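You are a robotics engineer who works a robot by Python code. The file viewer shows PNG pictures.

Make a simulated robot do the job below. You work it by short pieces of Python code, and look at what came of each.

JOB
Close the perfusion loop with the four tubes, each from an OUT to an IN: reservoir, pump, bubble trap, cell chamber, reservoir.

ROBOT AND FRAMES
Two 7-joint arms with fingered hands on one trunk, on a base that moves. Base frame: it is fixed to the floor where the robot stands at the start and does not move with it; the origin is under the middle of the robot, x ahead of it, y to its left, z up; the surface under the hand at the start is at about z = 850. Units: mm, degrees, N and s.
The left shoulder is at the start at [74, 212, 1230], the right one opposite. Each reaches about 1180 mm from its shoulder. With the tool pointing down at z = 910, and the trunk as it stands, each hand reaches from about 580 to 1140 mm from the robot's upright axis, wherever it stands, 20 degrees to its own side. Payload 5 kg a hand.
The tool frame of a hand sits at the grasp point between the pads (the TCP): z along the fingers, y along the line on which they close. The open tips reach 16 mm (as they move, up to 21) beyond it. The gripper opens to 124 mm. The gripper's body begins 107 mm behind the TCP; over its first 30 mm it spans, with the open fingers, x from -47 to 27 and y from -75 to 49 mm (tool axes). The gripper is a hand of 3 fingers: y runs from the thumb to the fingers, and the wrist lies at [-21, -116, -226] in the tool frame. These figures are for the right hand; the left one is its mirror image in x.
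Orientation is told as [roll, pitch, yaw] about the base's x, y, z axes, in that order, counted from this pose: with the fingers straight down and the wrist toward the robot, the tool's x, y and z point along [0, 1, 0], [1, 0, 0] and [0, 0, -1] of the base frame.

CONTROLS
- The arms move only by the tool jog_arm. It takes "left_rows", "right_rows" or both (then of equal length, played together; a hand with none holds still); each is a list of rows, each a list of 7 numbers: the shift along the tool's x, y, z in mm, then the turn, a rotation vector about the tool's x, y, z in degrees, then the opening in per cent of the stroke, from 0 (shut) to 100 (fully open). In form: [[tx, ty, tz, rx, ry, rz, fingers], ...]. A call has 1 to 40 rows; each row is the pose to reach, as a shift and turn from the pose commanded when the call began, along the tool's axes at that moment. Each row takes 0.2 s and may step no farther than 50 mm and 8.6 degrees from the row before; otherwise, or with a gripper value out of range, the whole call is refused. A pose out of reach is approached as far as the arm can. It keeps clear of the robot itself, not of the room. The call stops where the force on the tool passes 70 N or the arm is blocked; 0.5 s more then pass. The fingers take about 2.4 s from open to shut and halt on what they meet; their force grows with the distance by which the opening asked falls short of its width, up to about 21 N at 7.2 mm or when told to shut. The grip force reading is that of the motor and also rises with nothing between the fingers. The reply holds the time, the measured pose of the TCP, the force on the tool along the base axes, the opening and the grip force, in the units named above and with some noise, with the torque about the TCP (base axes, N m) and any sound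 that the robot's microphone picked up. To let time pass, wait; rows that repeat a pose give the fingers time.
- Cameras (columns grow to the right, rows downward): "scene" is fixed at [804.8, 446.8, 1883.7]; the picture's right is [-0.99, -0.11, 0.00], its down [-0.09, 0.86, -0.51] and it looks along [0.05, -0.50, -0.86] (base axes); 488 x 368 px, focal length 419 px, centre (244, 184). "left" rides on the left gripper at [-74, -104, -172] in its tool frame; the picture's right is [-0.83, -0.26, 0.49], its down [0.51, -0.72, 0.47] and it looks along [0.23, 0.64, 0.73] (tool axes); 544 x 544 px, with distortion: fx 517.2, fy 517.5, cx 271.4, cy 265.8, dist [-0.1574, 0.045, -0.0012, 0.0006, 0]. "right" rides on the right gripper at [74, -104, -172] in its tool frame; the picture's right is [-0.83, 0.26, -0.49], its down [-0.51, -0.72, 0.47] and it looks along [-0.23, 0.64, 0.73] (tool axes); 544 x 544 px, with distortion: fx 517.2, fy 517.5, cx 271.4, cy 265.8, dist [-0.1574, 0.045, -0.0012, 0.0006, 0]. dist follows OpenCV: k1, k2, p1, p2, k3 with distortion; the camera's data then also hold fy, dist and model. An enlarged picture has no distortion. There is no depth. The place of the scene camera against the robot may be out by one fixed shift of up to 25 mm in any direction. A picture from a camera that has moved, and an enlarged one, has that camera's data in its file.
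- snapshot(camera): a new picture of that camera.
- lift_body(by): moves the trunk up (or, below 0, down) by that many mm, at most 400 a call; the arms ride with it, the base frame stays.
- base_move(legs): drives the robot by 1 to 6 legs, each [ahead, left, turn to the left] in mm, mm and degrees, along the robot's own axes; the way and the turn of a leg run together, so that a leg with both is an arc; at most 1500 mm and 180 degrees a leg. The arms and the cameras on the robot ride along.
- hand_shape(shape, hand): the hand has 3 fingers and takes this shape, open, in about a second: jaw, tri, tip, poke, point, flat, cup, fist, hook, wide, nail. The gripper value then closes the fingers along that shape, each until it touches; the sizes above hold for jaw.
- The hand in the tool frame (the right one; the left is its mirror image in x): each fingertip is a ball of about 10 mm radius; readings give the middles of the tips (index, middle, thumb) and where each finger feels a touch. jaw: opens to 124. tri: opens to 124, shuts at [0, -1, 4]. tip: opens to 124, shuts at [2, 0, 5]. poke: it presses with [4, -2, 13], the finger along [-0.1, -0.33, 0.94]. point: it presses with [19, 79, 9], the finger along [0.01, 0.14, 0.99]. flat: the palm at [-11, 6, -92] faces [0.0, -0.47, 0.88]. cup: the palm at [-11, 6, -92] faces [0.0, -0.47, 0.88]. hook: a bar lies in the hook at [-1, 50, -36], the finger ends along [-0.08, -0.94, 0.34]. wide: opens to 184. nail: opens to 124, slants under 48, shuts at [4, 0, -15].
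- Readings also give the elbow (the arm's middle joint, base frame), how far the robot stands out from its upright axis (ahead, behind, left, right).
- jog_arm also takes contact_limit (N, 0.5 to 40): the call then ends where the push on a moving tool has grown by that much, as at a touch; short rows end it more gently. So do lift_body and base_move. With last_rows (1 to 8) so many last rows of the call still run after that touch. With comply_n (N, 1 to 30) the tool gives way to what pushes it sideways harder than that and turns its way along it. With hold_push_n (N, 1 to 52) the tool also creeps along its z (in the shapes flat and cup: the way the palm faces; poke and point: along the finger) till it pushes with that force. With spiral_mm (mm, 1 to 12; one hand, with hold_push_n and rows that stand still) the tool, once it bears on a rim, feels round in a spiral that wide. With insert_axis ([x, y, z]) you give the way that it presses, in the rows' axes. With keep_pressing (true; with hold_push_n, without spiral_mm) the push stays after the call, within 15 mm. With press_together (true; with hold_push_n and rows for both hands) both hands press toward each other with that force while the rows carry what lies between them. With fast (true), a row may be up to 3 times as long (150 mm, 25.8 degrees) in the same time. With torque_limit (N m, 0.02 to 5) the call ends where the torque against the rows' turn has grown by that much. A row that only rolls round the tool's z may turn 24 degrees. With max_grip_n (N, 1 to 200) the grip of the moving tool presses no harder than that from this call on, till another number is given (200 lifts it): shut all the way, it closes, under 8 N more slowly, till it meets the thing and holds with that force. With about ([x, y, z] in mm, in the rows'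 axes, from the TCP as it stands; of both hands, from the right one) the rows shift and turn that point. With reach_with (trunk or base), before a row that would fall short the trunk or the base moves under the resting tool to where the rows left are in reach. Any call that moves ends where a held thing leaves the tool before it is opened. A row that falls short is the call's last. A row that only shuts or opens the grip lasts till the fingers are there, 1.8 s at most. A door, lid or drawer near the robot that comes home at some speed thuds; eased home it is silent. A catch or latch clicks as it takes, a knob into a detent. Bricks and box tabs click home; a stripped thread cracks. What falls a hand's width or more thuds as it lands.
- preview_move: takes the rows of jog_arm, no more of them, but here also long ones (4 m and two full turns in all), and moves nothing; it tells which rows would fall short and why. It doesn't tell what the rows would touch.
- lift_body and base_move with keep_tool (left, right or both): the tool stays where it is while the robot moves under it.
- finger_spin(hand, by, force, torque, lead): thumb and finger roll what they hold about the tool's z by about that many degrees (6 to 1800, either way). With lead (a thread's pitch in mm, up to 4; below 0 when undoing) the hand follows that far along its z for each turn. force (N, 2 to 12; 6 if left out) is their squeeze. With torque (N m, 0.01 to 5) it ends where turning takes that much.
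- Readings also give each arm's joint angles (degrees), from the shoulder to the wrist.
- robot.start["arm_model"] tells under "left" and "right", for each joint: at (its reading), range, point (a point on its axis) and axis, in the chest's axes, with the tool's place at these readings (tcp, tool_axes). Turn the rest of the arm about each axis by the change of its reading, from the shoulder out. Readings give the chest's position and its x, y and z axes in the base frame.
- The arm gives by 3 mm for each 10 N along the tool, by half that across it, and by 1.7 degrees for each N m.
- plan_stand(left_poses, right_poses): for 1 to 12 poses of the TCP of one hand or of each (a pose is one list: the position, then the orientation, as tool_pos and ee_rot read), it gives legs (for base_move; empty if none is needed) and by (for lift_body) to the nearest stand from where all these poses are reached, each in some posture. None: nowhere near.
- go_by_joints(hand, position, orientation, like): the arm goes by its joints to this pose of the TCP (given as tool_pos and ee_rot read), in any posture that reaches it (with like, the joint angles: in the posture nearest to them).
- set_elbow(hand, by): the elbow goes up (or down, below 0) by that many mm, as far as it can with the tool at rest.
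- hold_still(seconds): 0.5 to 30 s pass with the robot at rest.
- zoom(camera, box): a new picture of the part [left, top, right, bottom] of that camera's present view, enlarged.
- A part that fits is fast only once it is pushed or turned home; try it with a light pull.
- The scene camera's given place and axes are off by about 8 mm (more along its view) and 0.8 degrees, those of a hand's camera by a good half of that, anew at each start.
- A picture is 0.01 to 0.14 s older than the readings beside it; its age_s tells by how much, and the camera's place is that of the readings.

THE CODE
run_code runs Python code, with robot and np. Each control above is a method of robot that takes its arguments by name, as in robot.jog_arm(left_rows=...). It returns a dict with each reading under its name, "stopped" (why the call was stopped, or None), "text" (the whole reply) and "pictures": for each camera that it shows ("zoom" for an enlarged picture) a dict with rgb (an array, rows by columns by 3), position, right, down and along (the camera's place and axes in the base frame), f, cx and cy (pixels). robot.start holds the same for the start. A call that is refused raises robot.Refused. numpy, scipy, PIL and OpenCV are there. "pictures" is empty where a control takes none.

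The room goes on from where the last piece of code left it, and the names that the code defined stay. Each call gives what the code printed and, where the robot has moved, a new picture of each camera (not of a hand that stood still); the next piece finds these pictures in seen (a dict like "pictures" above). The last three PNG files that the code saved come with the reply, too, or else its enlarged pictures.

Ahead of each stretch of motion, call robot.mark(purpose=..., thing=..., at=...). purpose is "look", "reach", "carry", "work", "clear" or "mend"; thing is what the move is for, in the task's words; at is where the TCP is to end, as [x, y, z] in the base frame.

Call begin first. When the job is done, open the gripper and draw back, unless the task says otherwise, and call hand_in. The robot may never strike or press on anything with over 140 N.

Request:
begin()

```text
The code runs in /workdir/runs/start0.
clock: 0.0
left_tool_pos: [697.5, 251.4, 1332.9]
left_ee_rot: [-0.1, 0.0, 0.1]
left_wrist_force: [-0.6, -0.5, -0.2]
left_torque: [-0.01, -0.02, -0.01]
left_finger_gap: 123.6
left_gripper_force: 0.0
left_shape: jaw
left_fingertips: [[-9.1, 71.0, 4.1], [15.9, 71.4, 5.0], [-0.8, -72.0, 2.2]]
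left_joint angles: [120.9, 49.7, -50.2, 106.7, 72.5, -107.3, 46.8]
left_elbow: [402.2, 561.0, 1271.6]
right_tool_pos: [583.7, -302.2, 1265.6]
right_ee_rot: [0.0, 0.0, 0.0]
right_wrist_force: [-0.2, 0.8, -0.4]
right_torque: [-0.03, 0.01, -0.01]
right_finger_gap: 123.6
right_gripper_force: 0.0
right_shape: jaw
right_fingertips: [[9.4, 70.5, 3.5], [-16.2, 71.5, 5.8], [0.1, -72.3, 2.2]]
right_joint angles: [24.1, 123.5, 25.1, 125.6, -79.9, 59.6, -128.5]
right_elbow: [123.6, -602.5, 1505.2]
trunk travel left (down, up): [-425.0, 138.0]
robot x, y, heading: [-0.6, 1.8, 0.0]
stands out: [793.0, 262.0, 655.0, 699.0]
chest position: [55.5, 0.0, 1240.1]
chest axes: [[0.8839, 0.0, -0.4677], [0.0, 1.0, 0.0], [0.4677, 0.0, 0.8839]]
at 0 s; pictures: scene, right, left
```

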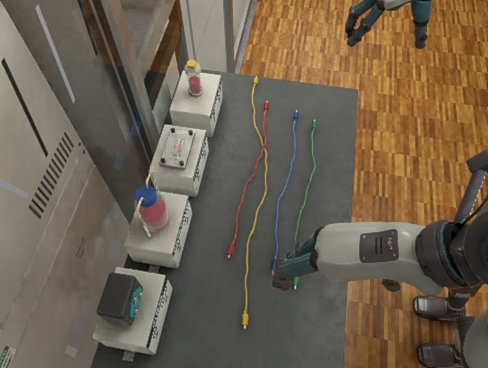

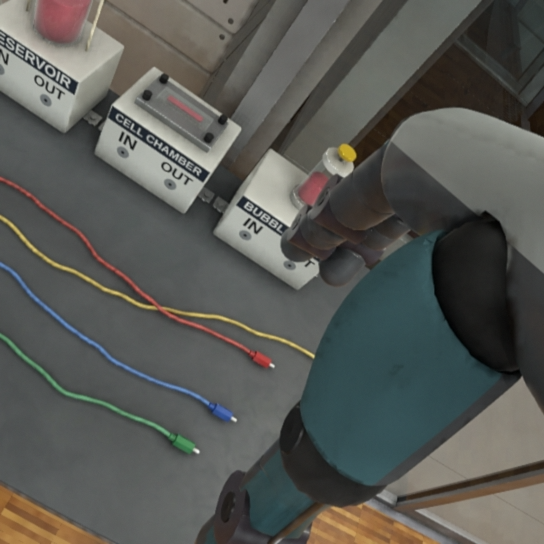

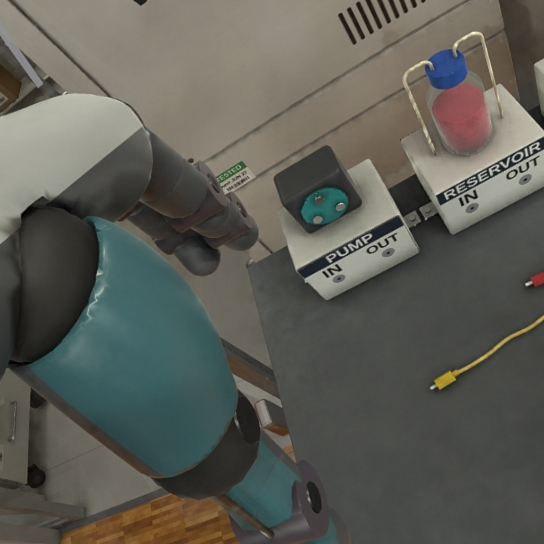

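```python
import numpy as np, cv2
from PIL import Image
print(robot.start.keys())
for k,v in robot.start['pictures'].items():
    print(k,{a:(b if a!='rgb' else b.shape) for a,b in v.items()})
print(robot.start['arm_model'])
z=robot.zoom(camera='scene',box=[80,40,240,200])
Image.fromarray(z['pictures']['zoom']['rgb']).save('a.png')
print({a:(b if a!='rgb' else b.shape) for a,b in z['pictures']['zoom'].items()})
z=robot.zoom(camera='scene',box=[80,200,240,360])
Image.fromarray(z['pictures']['zoom']['rgb']).save('b.png')
z=robot.zoom(camera='scene',box=[200,60,360,220])
Image.fromarray(z['pictures']['zoom']['rgb']).save('c.png')
```

```text
dict_keys(['stopped', 'text', 'clock', 'left_tool_pos', 'left_ee_rot', 'left_wrist_force', 'left_torque', 'left_finger_gap', 'left_gripper_force', 'left_shape', 'left_fingertips', 'left_joint angles', 'left_elbow', 'right_tool_pos', 'right_ee_rot', 'right_wrist_force', 'right_torque', 'right_finger_gap', 'right_gripper_force', 'right_shape', 'right_fingertips', 'right_joint angles', 'right_elbow', 'trunk travel left (down, up)', 'robot x, y, heading', 'stands out', 'chest position', 'chest axes', 'pictures', 'arm_model'])
scene {'position': array([ 804.8,  446.8, 1883.7]), 'right': array([-0.9944, -0.1055,  0.    ]), 'down': array([-0.091 ,  0.8578, -0.5059]), 'along': array([ 0.0534, -0.503 , -0.8626]), 'f': 419.4, 'cx': 244.0, 'cy': 184.0, 'age_s': 0.046, 'rgb': (368, 488, 3)}
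right {'position': array([ 480.2, -228.5, 1436.6]), 'right': array([ 0.2627, -0.8297,  0.4926]), 'down': array([-0.7216, -0.5078, -0.4705]), 'along': array([ 0.6405, -0.2319, -0.7321]), 'f': 517.2, 'cx': 271.4, 'cy': 265.8, 'fy': 517.5, 'dist': array([-0.1574,  0.045 , -0.0012,  0.0006,  0.    ]), 'model': 'radial', 'age_s': 0.034, 'rgb': (544, 544, 3)}
left {'position': array([ 594.1,  177.5, 1505.5]), 'right': array([-0.2624, -0.8304, -0.4917]), 'down': array([-0.7226,  0.5067, -0.4702]), 'along': array([ 0.6395,  0.2318, -0.733 ]), 'f': 517.2, 'cx': 271.4, 'cy': 265.8, 'fy': 517.5, 'dist': array([-0.1574,  0.045 , -0.0012,  0.0006,  0.    ]), 'model': 'radial', 'age_s': 0.049, 'rgb': (544, 544, 3)}
{'left': {'at': [120.89, 49.75, -50.24, 106.72, 72.46, -107.31, 46.79], 'range': [[-66.0, 170.0], [-23.0, 147.0], [-147.0, 147.0], [2.0, 144.0], [-164.0, 164.0], [-115.0, 115.0], [-172.0, 172.0]], 'point': [[20.0, 127.9, 0.0], [20.0, 211.7, 0.0], [99.6, 321.3, 47.6], [291.6, 559.0, 189.2], [313.6, 481.9, 311.0], [316.1, 273.1, 526.8], [365.9, 273.1, 503.4]], 'axis': [[0.0, -1.0, 0.0], [-0.5134, 0.0, 0.8582], [-0.5545, -0.7632, -0.3317], [0.8135, -0.4133, -0.4091], [-0.0083, 0.6953, -0.7187], [-0.3093, -0.6853, -0.6593], [-0.9054, 0.0002, 0.4245]], 'slides': [False, False, False, False, False, False, False], 'tcp': [523.9, 251.7, 381.6], 'tool_axes': [[-0.0002, 1.0, -0.0008], [0.8839, 0.0005, 0.4676], [0.4676, -0.0006, -0.8839]]}, 'right': {'at': [24.15, 123.48, 25.06, 125.57, -79.87, 59.56, -128.47], 'range': [[-66.0, 170.0], [-23.0, 147.0], [-147.0, 147.0], [2.0, 144.0], [-164.0, 164.0], [-115.0, 115.0], [-172.0, 172.0]], 'point': [[20.0, -128.0, 0.0], [20.0, -211.7, 0.0], [-12.4, -331.4, 72.2], [-63.5, -602.4, 265.7], [41.1, -526.4, 333.1], [247.1, -323.7, 414.5], [296.9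, -323.7, 391.1]], 'axis': [[0.0, -1.0, 0.0], [-0.9125, 0.0, -0.4091], [-0.2257, -0.8341, 0.5033], [-0.6956, 0.4997, 0.5162], [0.686, 0.6753, 0.2709], [-0.3322, 0.622, -0.7091], [0.9056, 0.0003, -0.4241]], 'slides': [False, False, False, False, False, False, False], 'tcp': [455.0, -302.3, 269.4], 'tool_axes': [[-0.0004, 1.0, 0.0], [0.8837, 0.0003, 0.4681], [0.4681, 0.0001, -0.8837]]}}
{'position': array([ 804.8,  446.8, 1883.7]), 'right': array([-0.9944, -0.1055,  0.    ]), 'down': array([-0.091 ,  0.8578, -0.5059]), 'along': array([ 0.0534, -0.503 , -0.8626]), 'f': 964.7, 'cx': 437.2, 'cy': 331.2, 'age_s': 0.046, 'rgb': (368, 488, 3)}
at 0 s; pictures: a.png, b.png, c.png
```

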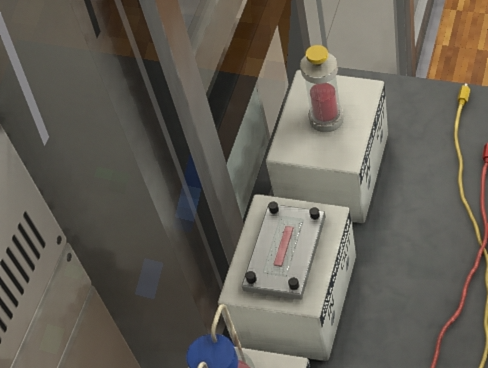

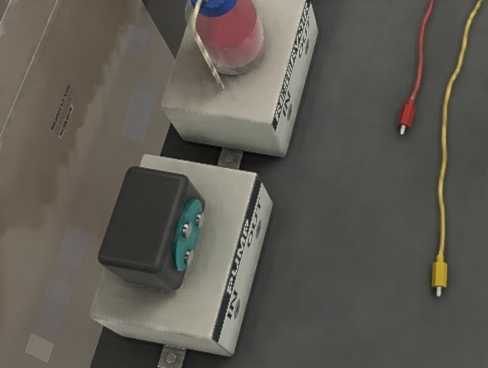

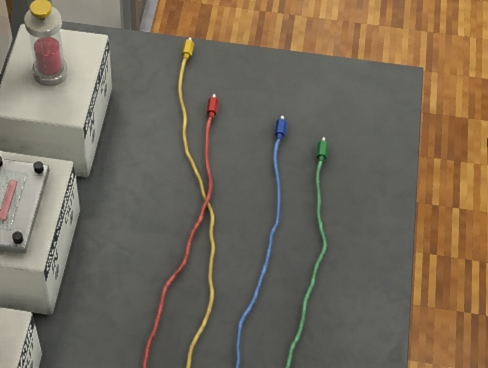

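```python
def Z(cam,box,name=None,scale=2):
    z=robot.zoom(camera=cam,box=box)['pictures']['zoom']
    if name:
        im=Image.fromarray(z['rgb']); 
        if scale!=1: im=im.resize((im.width*scale,im.height*scale),Image.BICUBIC)
        im.save(name)
    return z
zl1=Z('left',[280,140,544,404],'a.png')
zr1=Z('right',[0,20,330,350],'b.png')
zr2=Z('right',[140,330,300,490],'c.png')
for z in (zl1,zr1,zr2): print({a:(b if a!='rgb' else b.shape) for a,b in z.items()})
```

```text
{'position': array([ 594.1,  177.5, 1505.5]), 'right': array([-0.2624, -0.8304, -0.4917]), 'down': array([-0.7226,  0.5067, -0.4702]), 'along': array([ 0.6395,  0.2318, -0.733 ]), 'f': 1006.2, 'cx': -16.8, 'cy': 258.2, 'age_s': 0.049, 'rgb': (544, 544, 3)}
{'position': array([ 480.2, -228.5, 1436.6]), 'right': array([ 0.2627, -0.8297,  0.4926]), 'down': array([-0.7216, -0.5078, -0.4705]), 'along': array([ 0.6405, -0.2319, -0.7321]), 'f': 793.3, 'cx': 450.9, 'cy': 407.6, 'age_s': 0.034, 'rgb': (544, 544, 3)}
{'position': array([ 480.2, -228.5, 1436.6]), 'right': array([ 0.2627, -0.8297,  0.4926]), 'down': array([-0.7216, -0.5078, -0.4705]), 'along': array([ 0.6405, -0.2319, -0.7321]), 'f': 1660.2, 'cx': 444.8, 'cy': -206.7, 'age_s': 0.034, 'rgb': (544, 544, 3)}
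at 0 s; pictures: a.png, b.png, c.png
```

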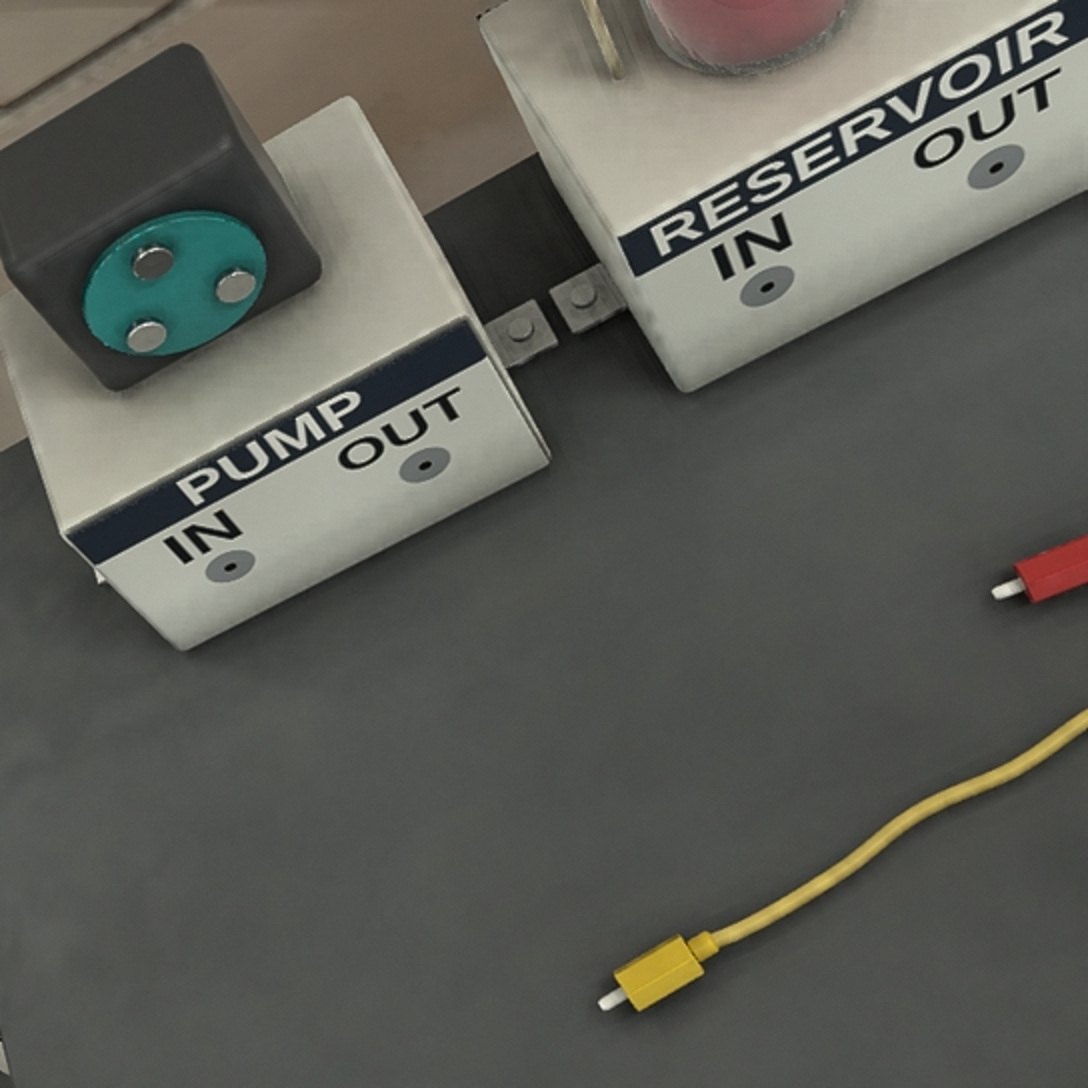

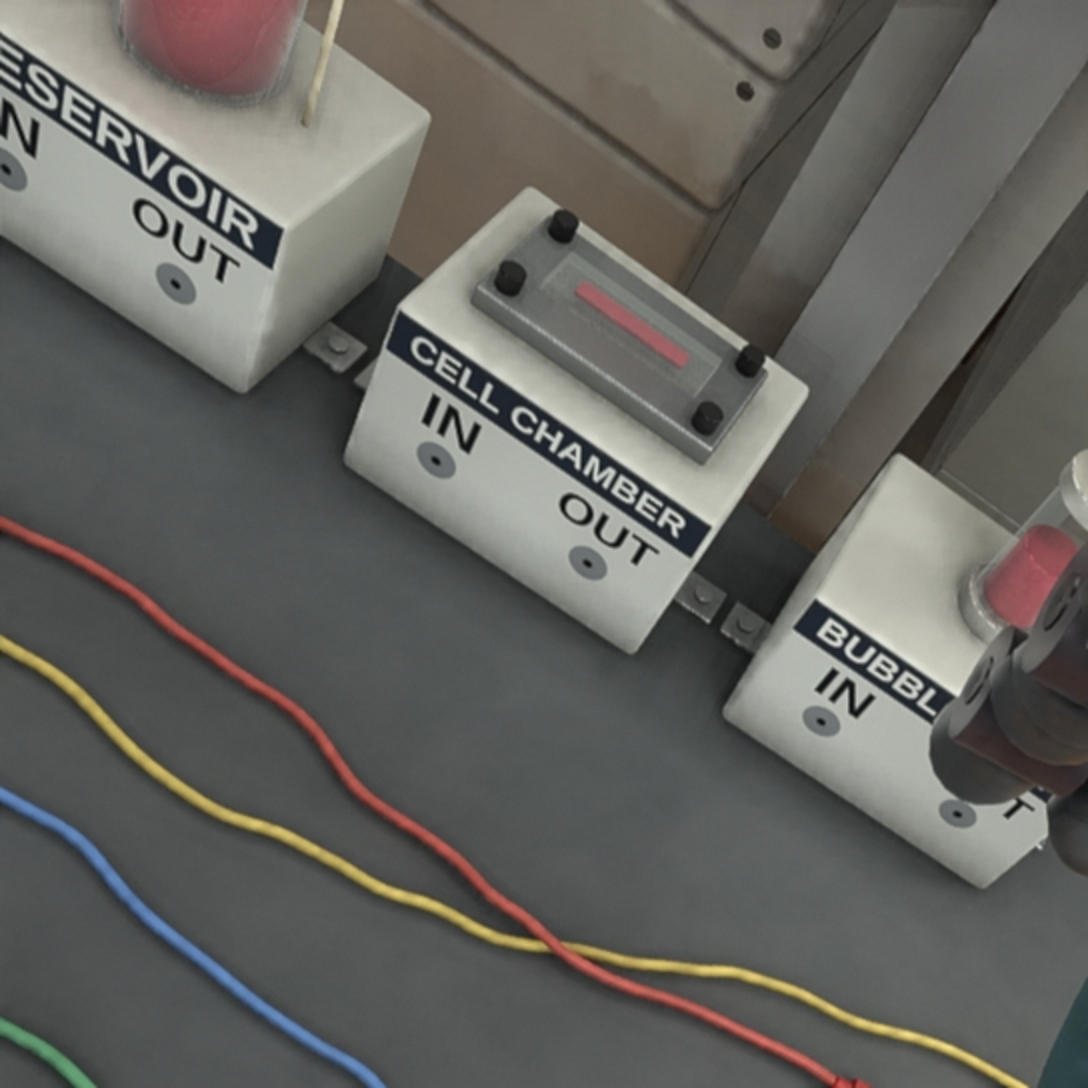

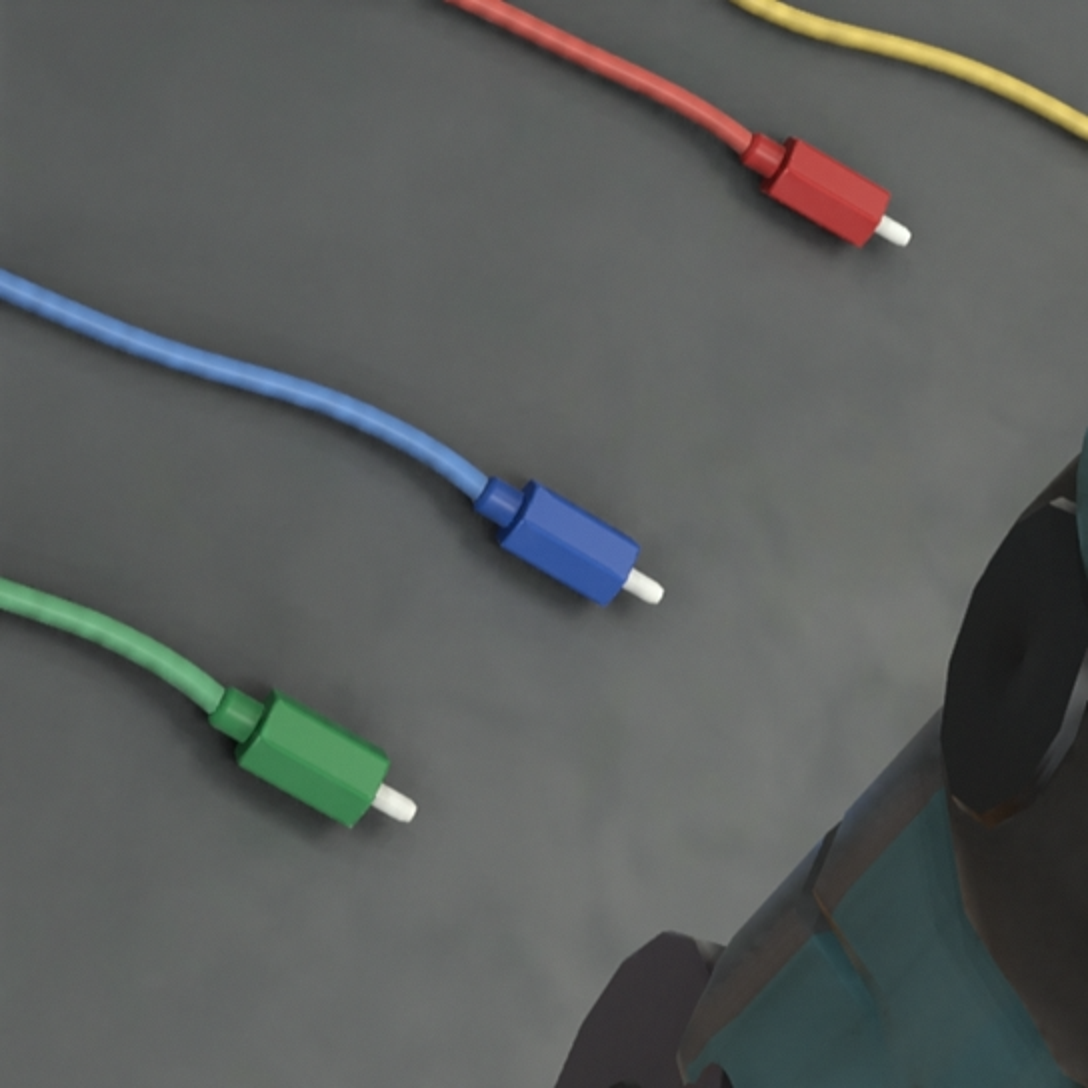

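```python
from scipy.spatial.transform import Rotation as Rot
np.set_printoptions(precision=1,suppress=True,linewidth=160)
def ray(p,u,v):
    if p.get('dist') is not None:
        K=np.array([[p['f'],0,p['cx']],[0,p.get('fy',p['f']),p['cy']],[0,0,1.]])
        x,y=cv2.undistortPointsIter(np.array([[[u,v]]],float),K,np.array(p['dist'],float),None,None,(3,100,1e-10))[0,0]
    else:
        x=(u-p['cx'])/p['f']; y=(v-p['cy'])/p.get('fy',p['f'])
    d=np.array(p['along'])+x*np.array(p['right'])+y*np.array(p['down'])
    return np.array(p['position'],float),d/np.linalg.norm(d)
def onz(p,u,v,z):
    o,d=ray(p,u,v); return o+d*(z-o[2])/d[2]
def proj(p,X):
    X=np.array(X,float)-p['position']
    x=X@p['right']/(X@p['along']); y=X@p['down']/(X@p['along'])
    if p.get('dist') is not None:
        k1,k2,p1,p2,k3=p['dist']; r2=x*x+y*y; s=1+k1*r2+k2*r2*r2
        x,y=x*s+2*p1*x*y+p2*(r2+2*x*x), y*s+p1*(r2+2*y*y)+2*p2*x*y
    return np.array([p['cx']+p['f']*x,p['cy']+p.get('fy',p['f'])*y])
def tri(rays):
    A=np.zeros((3,3));b=np.zeros(3)
    for o,d in rays:
        M=np.eye(3)-np.outer(d,d);A+=M;b+=M@o
    X=np.linalg.solve(A,b)
    return X,[np.linalg.norm(np.cross(X-o,d)) for o,d in rays]
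P0=robot.start['pictures']
def s2(u,s=2): return (u+0.5)/s-0.5
print('res in',tri([ray(zl1,s2(767),s2(287)),ray(zr1,s2(6),s2(170))]))
print('res out',tri([ray(zl1,s2(996),s2(166)),ray(zr1,s2(175),s2(284))]))
S=P0['scene']
zs1=Z('scene',[235,60,335,135],'a.png')
zs2=Z('scene',[215,240,335,330],'b.png')
zl2=Z('left',[400,240,544,410],'c.png')
```

```text
res in (array([1020.9,   70.2,  885.8]), [np.float64(9.175013006706303), np.float64(9.17501300670613)])
res out (array([1014.7,  -10.5,  888.4]), [np.float64(9.462012254102348), np.float64(9.462012254102325)])
at 0 s; pictures: a.png, b.png, c.png
```

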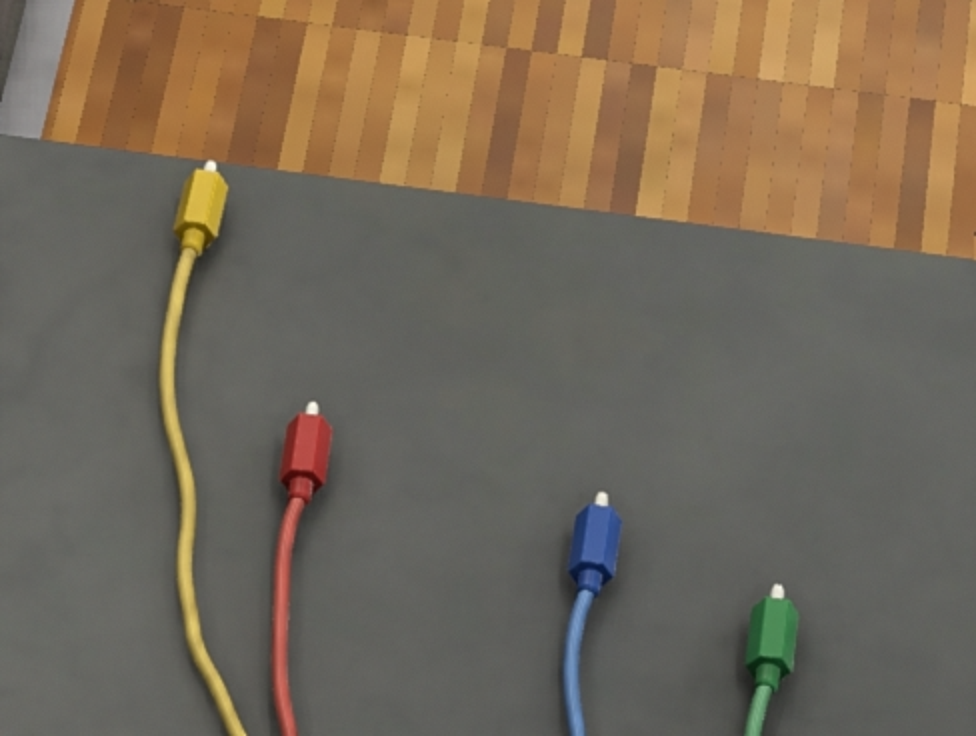

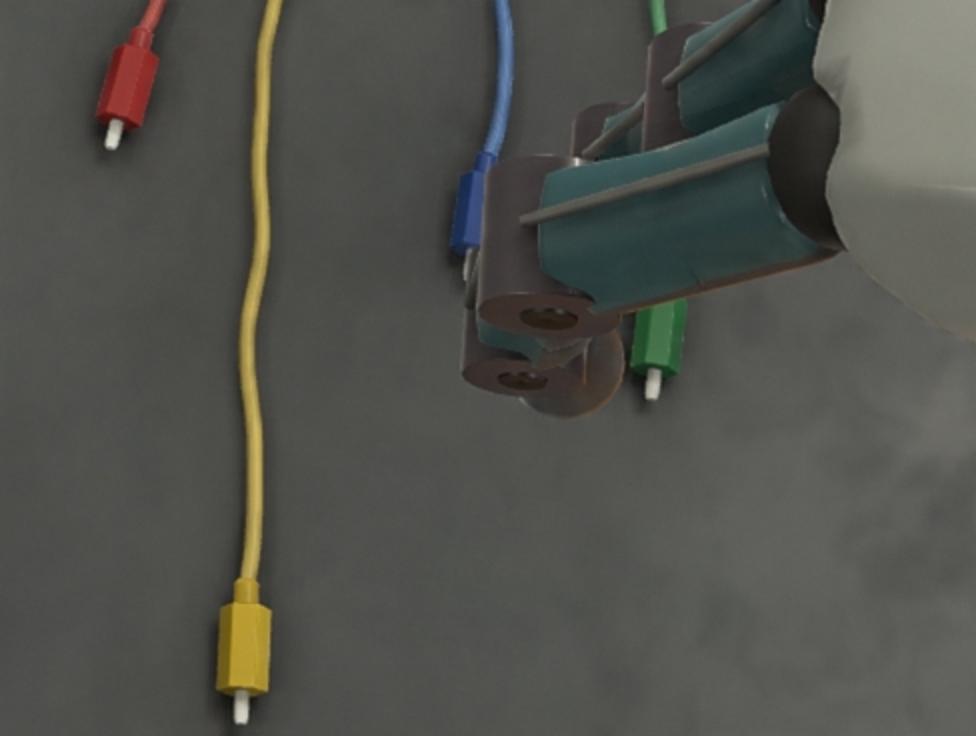

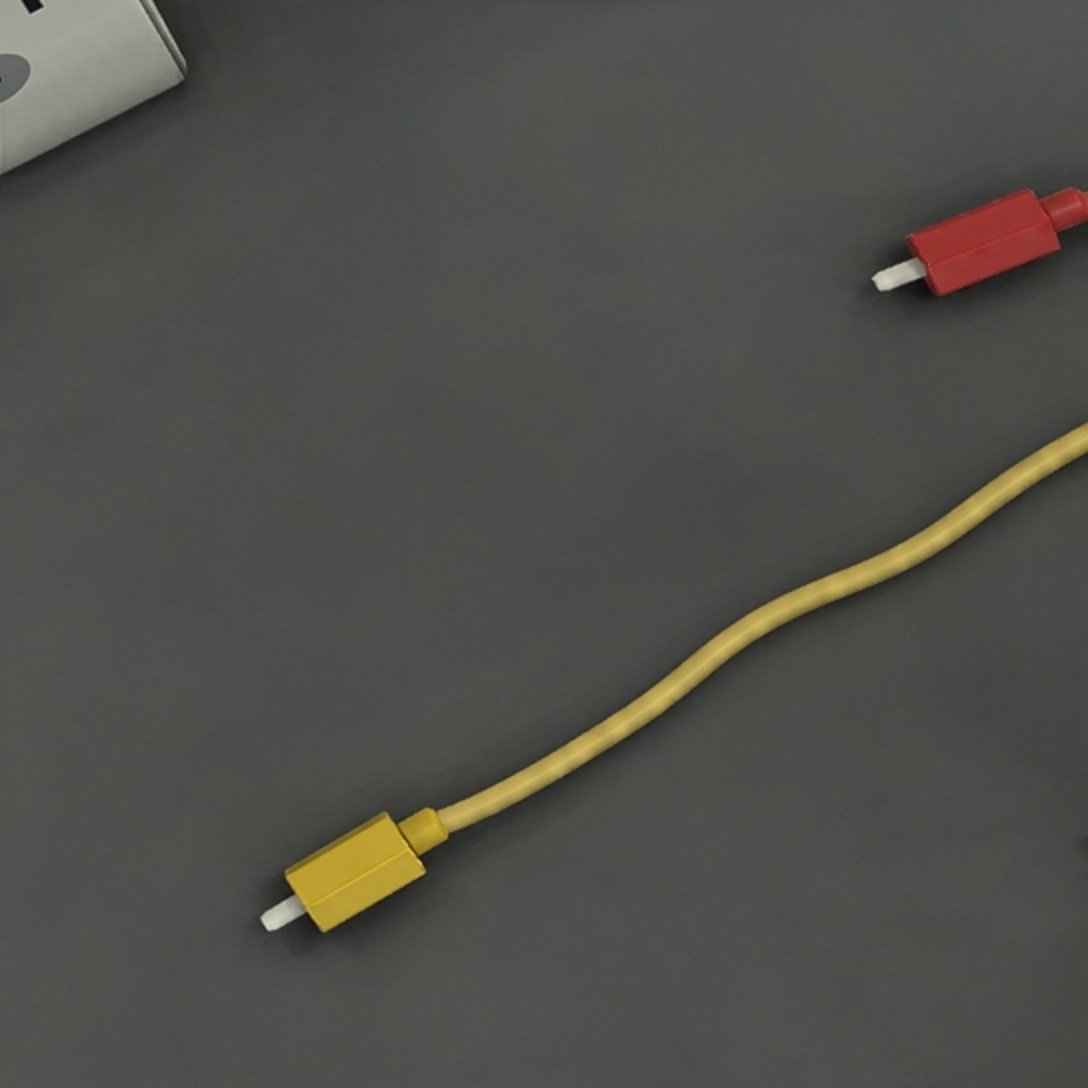

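```python
zt=857
def pl(name,p,tip,back):
    a=onz(p,s2(tip[0]),s2(tip[1]),zt); b=onz(p,s2(back[0]),s2(back[1]),zt)
    d=a-b
    print(name,'tip',a,'neck end',b,'len',round(np.linalg.norm(d),1),'dir',round(np.degrees(np.arctan2(d[1],d[0])),1))
pl('yR scene',zs1,(211,162),(191,250))
pl('rR scene',zs1,(313,403),(299,497))
pl('bR scene',zs1,(602,493),(588,588))
pl('gR scene',zs1,(778,586),(766,684))
pl('rL scene',zs2,(111,146),(145,32))
pl('yL scene',zs2,(241,720),(247,582))
pl('bL scene',zs2,(467,275),(487,156))
print('gL tip',onz(zs2,s2(652),s2(397),zt))
pl('rR right',zr2,(908,238),(748,147))
pl('bR right',zr2,(661,595),(482,494))
pl('gR right',zr2,(414,812),(217,706))
pl('yL left',zl2,(264,922),(443,821))
pl('rL left',zl2,(875,283),(1083,202))
print(tri([ray(zs2,s2(241),s2(720)),ray(zl2,s2(264),s2(922))]))
print(tri([ray(zs2,s2(111),s2(146)),ray(zl2,s2(875),s2(283))]))
print(tri([ray(zs1,s2(313),s2(403)),ray(zr2,s2(908),s2(238))]))
print(tri([ray(zs1,s2(602),s2(493)),ray(zr2,s2(661),s2(595))]))
print(tri([ray(zs1,s2(778),s2(586)),ray(zr2,s2(414),s2(812))]))
print('corners left', [onz(zl1,s2(u),s2(v),850) for u,v in [(185,651),(549,461),(688,392)]])
print('corners right', [onz(zr1,s2(u),s2(v),850) for u,v in [(245,393),(345,462),(634,654),(724,716),(984,888)]])
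print('table', [onz(S,u,v,850) for u,v in [(358,90),(344,367),(220,72),(92,366)]])
Image.fromarray(S['rgb']).resize((1464,1104),Image.BICUBIC).save('a.png')
```

```text
yR scene tip [ 870.6 -570.9  857. ] neck end [ 873.6 -529.9  857. ] len 41.2 dir -94.2
rR scene tip [ 827.4 -466.7  857. ] neck end [ 828.8 -426.4  857. ] len 40.3 dir -92.0
bR scene tip [ 731.3 -438.4  857. ] neck end [ 734.1 -398.7  857. ] len 39.8 dir -94.0
gR scene tip [ 673.8 -405.9  857. ] neck end [ 676.7 -366.1  857. ] len 39.9 dir -94.2
rL scene tip [884.6  70.7 857. ] neck end [878.5  31.2 857. ] len 39.9 dir 81.2
yL scene tip [825.3 240.6 857. ] neck end [827.7 201.2 857. ] len 39.5 dir 93.4
bL scene tip [769.6 100.8 857. ] neck end [766.1  61.5 857. ] len 39.5 dir 84.9
gL tip [710.9 133.  857. ]
rR right tip [ 833.2 -465.5  857. ] neck end [ 833.6 -424.8  857. ] len 40.6 dir -90.5
bR right tip [ 737.4 -438.2  857. ] neck end [ 738.9 -397.5  857. ] len 40.7 dir -92.1
gR right tip [ 680.  -406.8  857. ] neck end [ 681.5 -365.9  857. ] len 40.9 dir -92.1
yL left tip [841.1 237.8 857. ] neck end [843.3 196.2 857. ] len 41.6 dir 93.0
rL left tip [903.4  66.1 857. ] neck end [898.  25. 857.] len 41.4 dir 82.5
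(array([828.7, 240.2, 879. ]), [np.float64(5.982589422751974), np.float64(5.982589422752094)])
(array([884.6,  76.9, 889.3]), [np.float64(5.828262809293682), np.float64(5.828262809293679)])
(array([ 827.9, -461.5,  864.2]), [np.float64(1.1026021034363944), np.float64(1.1026021034363205)])
(array([ 732.8, -434.2,  864.1]), [np.float64(1.7686280858022763), np.float64(1.7686280858021168)])
(array([ 676. , -403.1,  863.1]), [np.float64(2.37302400560628), np.float64(2.373024005606332)])
corners left [array([1045.4,  318.3,  850. ]), array([1037.9,  160.4,  850. ]), array([1033.8,  105.1,  850. ])]
corners right [array([1003.9,  -49.7,  850. ]), array([1000. , -101.9,  850. ]), array([ 992., -259.,  850.]), array([ 988.2, -311.1,  850. ]), array([ 980.6, -468.4,  850. ])]
table [array([ 533.7, -552. ,  850. ]), array([591.6, 300. , 850. ]), array([ 996.1, -584.8,  850. ]), array([1162.3,  358.4,  850. ])]
at 0 s; pictures: a.png
```

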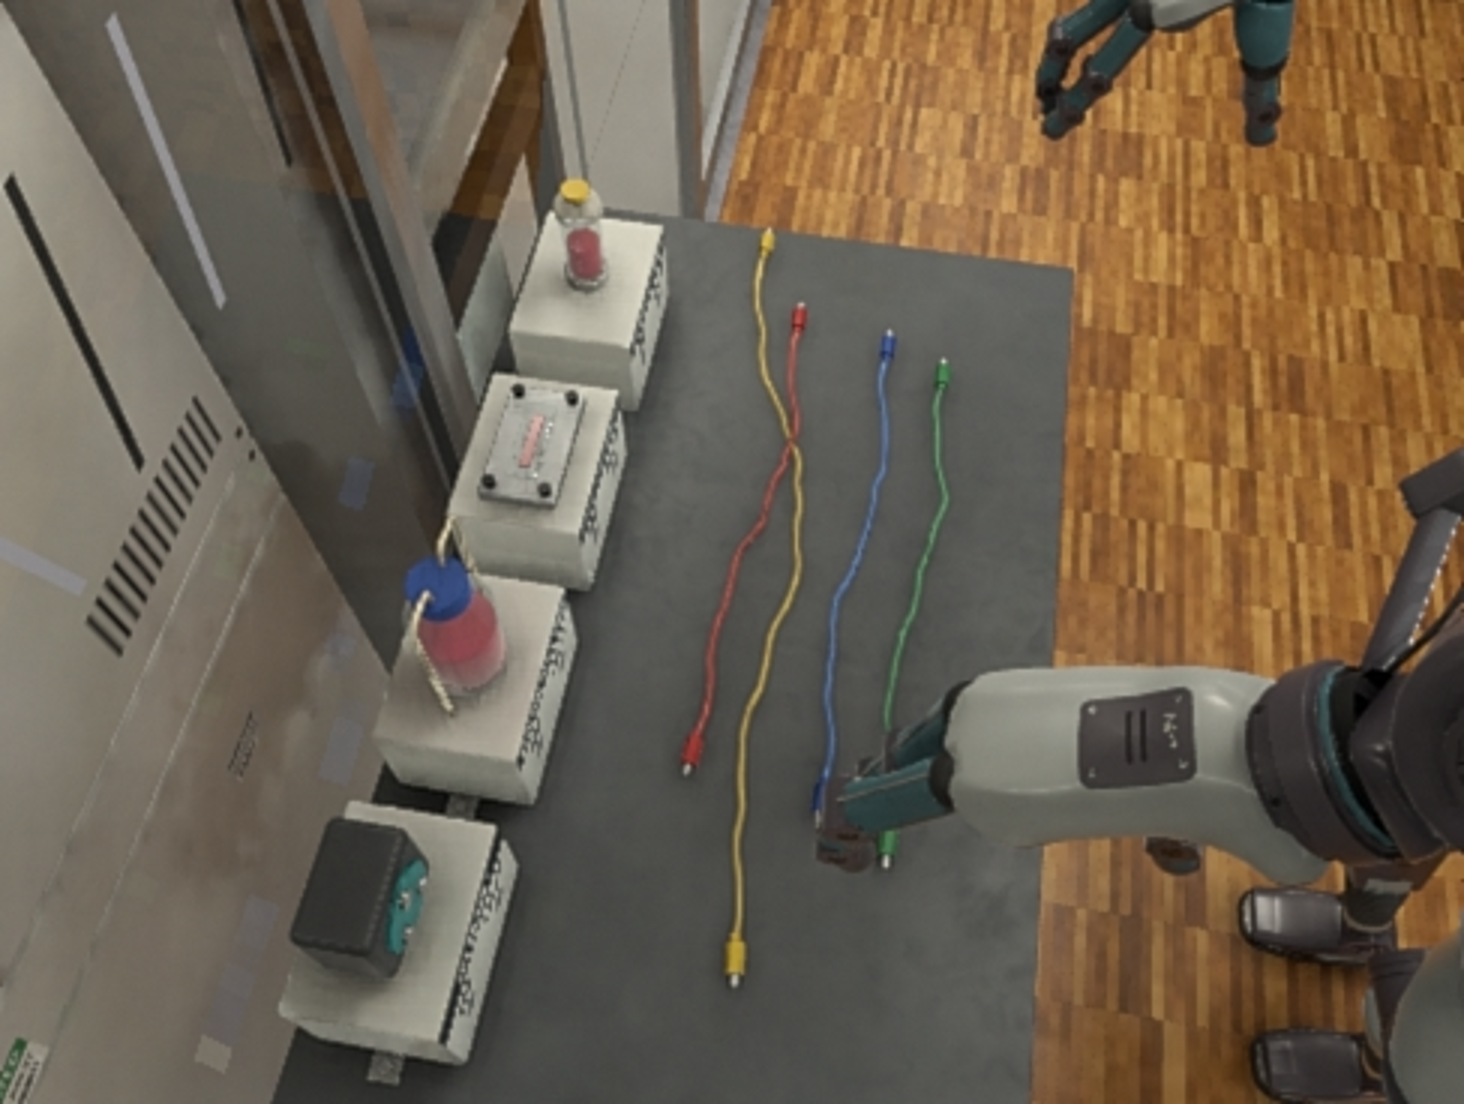

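```python
from scipy.optimize import least_squares
R0=np.array([[0,1,0],[1,0,0],[0,0,-1.]]).T
def rpy2R(r): return Rot.from_euler('xyz',r,degrees=True).as_matrix()@R0
def R2rpy(R): return Rot.from_matrix(R@R0.T).as_euler('xyz',degrees=True)
AM=robot.start['arm_model']
def fk(h,q,st,pts=False):
    m=AM[h]; T=np.eye(4); P=[]
    for i in range(7):
        a=np.array(m['axis'][i]);a=a/np.linalg.norm(a);p=np.array(m['point'][i])
        P.append(T[:3,:3]@p+T[:3,3])
        R=Rot.from_rotvec(a*np.radians(q[i]-m['at'][i])).as_matrix()
        Ti=np.eye(4);Ti[:3,:3]=R;Ti[:3,3]=p-R@p
        T=T@Ti
    C=np.array(st['chest axes']).T; c=np.array(st['chest position'])
    pos=C@(T[:3,:3]@np.array(m['tcp'])+T[:3,3])+c
    R=C@T[:3,:3]@np.array(m['tool_axes']).T
    if pts: return pos,R,[C@p+c for p in P]
    return pos,R
st=robot.start
for h in ('left','right'):
    p,R,P=fk(h,st[h+'_joint angles'],st,True); print(p,R2rpy(R),P, R.T@(P[5]-p),R.T@(P[6]-p))
def ik(h,pos,R,q0,st,w=0.02):
    rg=np.array(AM[h]['range'])
    def f(q):
        p,Rr=fk(h,q,st)
        return np.r_[p-pos,np.degrees(Rot.from_matrix(Rr@R.T).as_rotvec())*5,w*(q-q0)]
    s=least_squares(f,np.clip(q0,rg[:,0]+1.01,rg[:,1]-1.01),bounds=(rg[:,0]+1,rg[:,1]-1))
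    return s.x,np.linalg.norm(s.fun[:6])
def gR(head,tilt,side):
    # plug heading (deg), tilt of the fingers from vertical toward the heading; side=+1: tool y is to the left of the heading
    d=np.array([np.cos(np.radians(head)),np.sin(np.radians(head)),0]); up=np.array([0,0,1.])
    z=d*np.sin(np.radians(tilt))-up*np.cos(np.radians(tilt)); y=side*np.cross(up,d)
    return np.array([np.cross(y,z),y,z]).T
def chain(h,poses,q=None):
    q=np.array(st[h+'_joint angles']) if q is None else q
    p,R=fk(h,q,st)
    for name,pos,Rt in poses:
        pos=np.array(pos,float); rv=Rot.from_matrix(Rt@R.T).as_rotvec(); worst=0
        for s in np.linspace(0,1,9)[1:]:
            q,e=ik(h,p+(pos-p)*s,Rot.from_rotvec(rv*s).as_matrix()@R,q,st); worst=max(worst,e)
        p,R=pos,Rt
        P=fk(h,q,st,True)[2]
        print(h,name,q,'err',round(worst,1),'elbow',P[3],'wrist',P[5])
for t in (35,50):
    print('tilt',t)
    chain('right',[('A pick',(850,-200,860),gR(-92,t,1)),('A ins',(1000,-10,895),gR(-3,t,1))])
    chain('right',[('A pick',(735,-420,860),gR(-92,t,1)),('A ins',(980,-430,895),gR(-3,t,1))])
    chain('right',[('B pick',(885,50,860),gR(82,t,-1)),('B ins',(1020,280,895),gR(-3,t,-1))])
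    chain('left',[('D pick',(885,50,860),gR(82,t,-1)),('D ins',(1020,280,895),gR(-3,t,-1))])
    chain('left',[('C pick',(850,-200,860),gR(-92,t,1)),('C ins',(1000,-10,895),gR(-3,t,1))])
    chain('left',[('C pick',(735,-420,860),gR(-92,t,1)),('C ins',(980,-430,895),gR(-3,t,1))])
```

```text
[ 697.   251.1 1332.8] [-0.1 -0.  -0. ] [array([  73.2,  127.9, 1230.7]), array([  73.2,  211.7, 1230.7]), array([ 165.9,  321.2, 1235.6]), array([ 402. ,  558.7, 1271. ]), array([ 478.3,  481.6, 1368.5]), array([ 581.2,  272.9, 1558.3]), array([ 614.3,  272.8, 1514.3])] [  21.3 -115.8 -225.5] [  21.3  -82.7 -181.6]
[ 583.5 -302.2 1265.1] [-0.1  0.   0.1] [array([  73.2, -128. , 1230.7]), array([  73.2, -211.7, 1230.7]), array([  78.4, -331.4, 1309.8]), array([ 123.9, -602.3, 1504.8]), array([ 247.8, -526.2, 1515.3]), array([ 467.8, -323.3, 1490.7]), array([ 500.8, -323.4, 1446.7])] [ -21.3 -115.8 -225.6] [ -21.3  -82.8 -181.6]
tilt 35
right A pick [ -65.   146.    73.7   93.5 -142.2   83.3 -119.2] err 17.4 elbow [ 488.1 -450.7 1199.8] wrist [ 726.3 -103.  1063.1]
right A ins [ -61.5  146.    66.2   84.1 -146.1    6.9 -171. ] err 100.6 elbow [ 488.3 -452.  1220.5] wrist [ 780.1 -167.1 1047.4]
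right A pick [ -31.3  141.5   21.   110.5 -139.1   59.2  -95.6] err 0.0 elbow [ 418.8 -499.3 1398.2] wrist [ 623.2 -304.1 1057. ]
right A ins [ -49.9  143.8   29.8   49.5 -163.   -45.7 -142.5] err 0.0 elbow [ 467.5 -479.8 1284.1] wrist [ 862.2 -539.8 1092. ]
right B pick [ -65.   146.    70.6   92.3 -140.5   30.3  -67.6] err 38.9 elbow [ 487.7 -451.2 1198. ] wrist [ 728.3 -115.  1038.8]
right B ins [ -65.   146.    80.4  100.8 -138.2   63.1  -11.6] err 391.2 elbow [ 488.8 -449.9 1203.8] wrist [ 688.4  -63.3 1120.1]
left D pick [101.8  18.4 -87.3  80.6  26.2 -88.1  45.5] err 0.0 elbow [ 520.8  328.6 1103.5] wrist [ 754.8  -44.7 1057. ]
left D ins [  99.7   33.4  -66.9   46.6  110.3  -56.9 -107.4] err 0.0 elbow [ 474.3  447.7 1113.9] wrist [ 914.4  401.5 1092. ]
left C pick [ 84.   14.6 -63.8  81.9  38.4 -52.7  71. ] err 0.0 elbow [473.1 301.2 981.3] wrist [ 739.4  -49.2 1032.5]
left C ins [ 90.   -2.8 -53.4  52.5  -4.9 -97.1 134.1] err 0.0 elbow [ 504.5  159.7 1027.1] wrist [ 847.4 -118.  1067.5]
left C pick [ 85.6  -3.6 -74.   78.6  23.8 -59.5  91. ] err 0.0 elbow [480.2 147.  985.1] wrist [ 624.4 -269.3 1032.5]
left C ins [105.  -22.  -90.   38.8  31.8 -83.  158.1] err 146.3 elbow [ 492.4   -0.8 1134.5] wrist [ 732.8 -369.  1079.5]
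tilt 50
right A pick [ -65.   146.    71.5   96.4 -148.9   89.7 -124.1] err 54.6 elbow [ 487.8 -451.  1198.5] wrist [ 703.8  -95.2 1046.8]
right A ins [ -65.   146.    70.7   83.2 -158.9    8.2 -171. ] err 62.0 elbow [ 487.7 -451.2 1198. ] wrist [ 782.3 -160.9 1039.2]
right A pick [ -37.1  146.    24.5  109.3 -140.3   74.3  -99.9] err 0.0 elbow [ 454.1 -466.9 1372.1] wrist [ 624.8 -257.  1021.3]
right A ins [ -52.   134.5   41.8   61.2 -160.7  -31.8 -162.6] err 4.8 elbow [ 425.1 -535.9 1266.5] wrist [ 815.1 -537.3 1056.3]
right B pick [ -65.   146.    65.5   90.2 -163.    17.9  -37. ] err 26.2 elbow [ 486.8 -452.2 1195. ] wrist [ 730.4 -137.8  999.8]
right B ins [ -65.   146.    78.1  102.2 -149.3   62.5   -4.6] err 387.2 elbow [ 488.6 -450.1 1202.5] wrist [ 675.9  -61.2 1102.7]
left D pick [104.   13.  -95.2  76.1  21.4 -94.6  42.7] err 0.0 elbow [ 532.7  284.6 1113.7] wrist [ 748.2  -91.4 1021.3]
left D ins [ 127.7   33.2 -140.7   59.3   27.5   30.2   15. ] err 0.0 elbow [ 484.6  454.8 1273.8] wrist [ 867.2  403.9 1056.3]
left C pick [ 77.7  16.1 -58.3  81.6  44.2 -40.   68.6] err 0.0 elbow [443.  315.2 943.1] wrist [740.8  -9.6 988.6]
left C ins [ 78.4  -5.3 -40.4  60.7 -29.9 -88.9 136.5] err 0.0 elbow [456.5 144.  950.3] wrist [ 807.8 -115.9 1023.6]
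left C pick [ 77.5  -0.9 -68.1  80.8  19.8 -46.5  93.2] err 0.0 elbow [445.7 171.1 931.1] wrist [ 625.8 -229.6  988.7]
left C ins [101.3 -22.  -90.   40.6  17.8 -81.9 166.9] err 134.5 elbow [ 485.5   -0.8 1108.1] wrist [ 711.1 -376.2 1041. ]
at 0 s; pictures: none, as the robot has not moved
```

```python
robot.mark(purpose='reach',thing='red tube plug',at=[697,251,1333])
r=robot.hand_shape(shape='tip',hand='left')
print(r['text'])
za=Z('scene',[250,190,450,340],'a.png')
p=robot.snapshot(camera='left')['pictures']['left']
Image.fromarray(p['rgb']).resize((1088,1088),Image.BICUBIC).save('b.png')
```

```text
clock: 0.9
left_tool_pos: [697.4, 251.4, 1333.0]
left_ee_rot: [-0.1, 0.0, 0.1]
left_wrist_force: [0.0, -0.6, 0.3]
left_torque: [0.01, -0.02, 0.02]
left_finger_gap: 118.9
left_gripper_force: 0.1
left_shape: tip
left_fingertips: [[-0.5, 67.0, 3.8], [13.7, -4.1, -51.5], [-0.8, -72.0, 2.2]]
left_joint angles: [120.9, 49.7, -50.2, 106.7, 72.5, -107.3, 46.8]
left_elbow: [402.2, 561.0, 1271.6]
right_tool_pos: [583.6, -302.2, 1265.6]
right_ee_rot: [0.0, 0.0, 0.0]
right_wrist_force: [-0.6, -0.5, 1.3]
right_torque: [0.01, 0.01, 0.03]
right_finger_gap: 123.8
right_gripper_force: 0.1
right_shape: jaw
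right_fingertips: [[9.4, 70.5, 3.5], [-16.2, 71.5, 5.8], [0.1, -72.3, 2.2]]
right_joint angles: [24.1, 123.5, 25.1, 125.6, -79.9, 59.6, -128.5]
right_elbow: [123.6, -602.5, 1505.2]
trunk travel left (down, up): [-425.0, 138.0]
robot x, y, heading: [-0.6, 1.8, 0.0]
stands out: [778.0, 262.0, 655.0, 699.0]
chest position: [55.5, 0.0, 1240.1]
chest axes: [[0.8839, 0.0, -0.4677], [0.0, 1.0, 0.0], [0.4677, 0.0, 0.8839]]
at 1 s; pictures: scene, left, a.png, b.png
```

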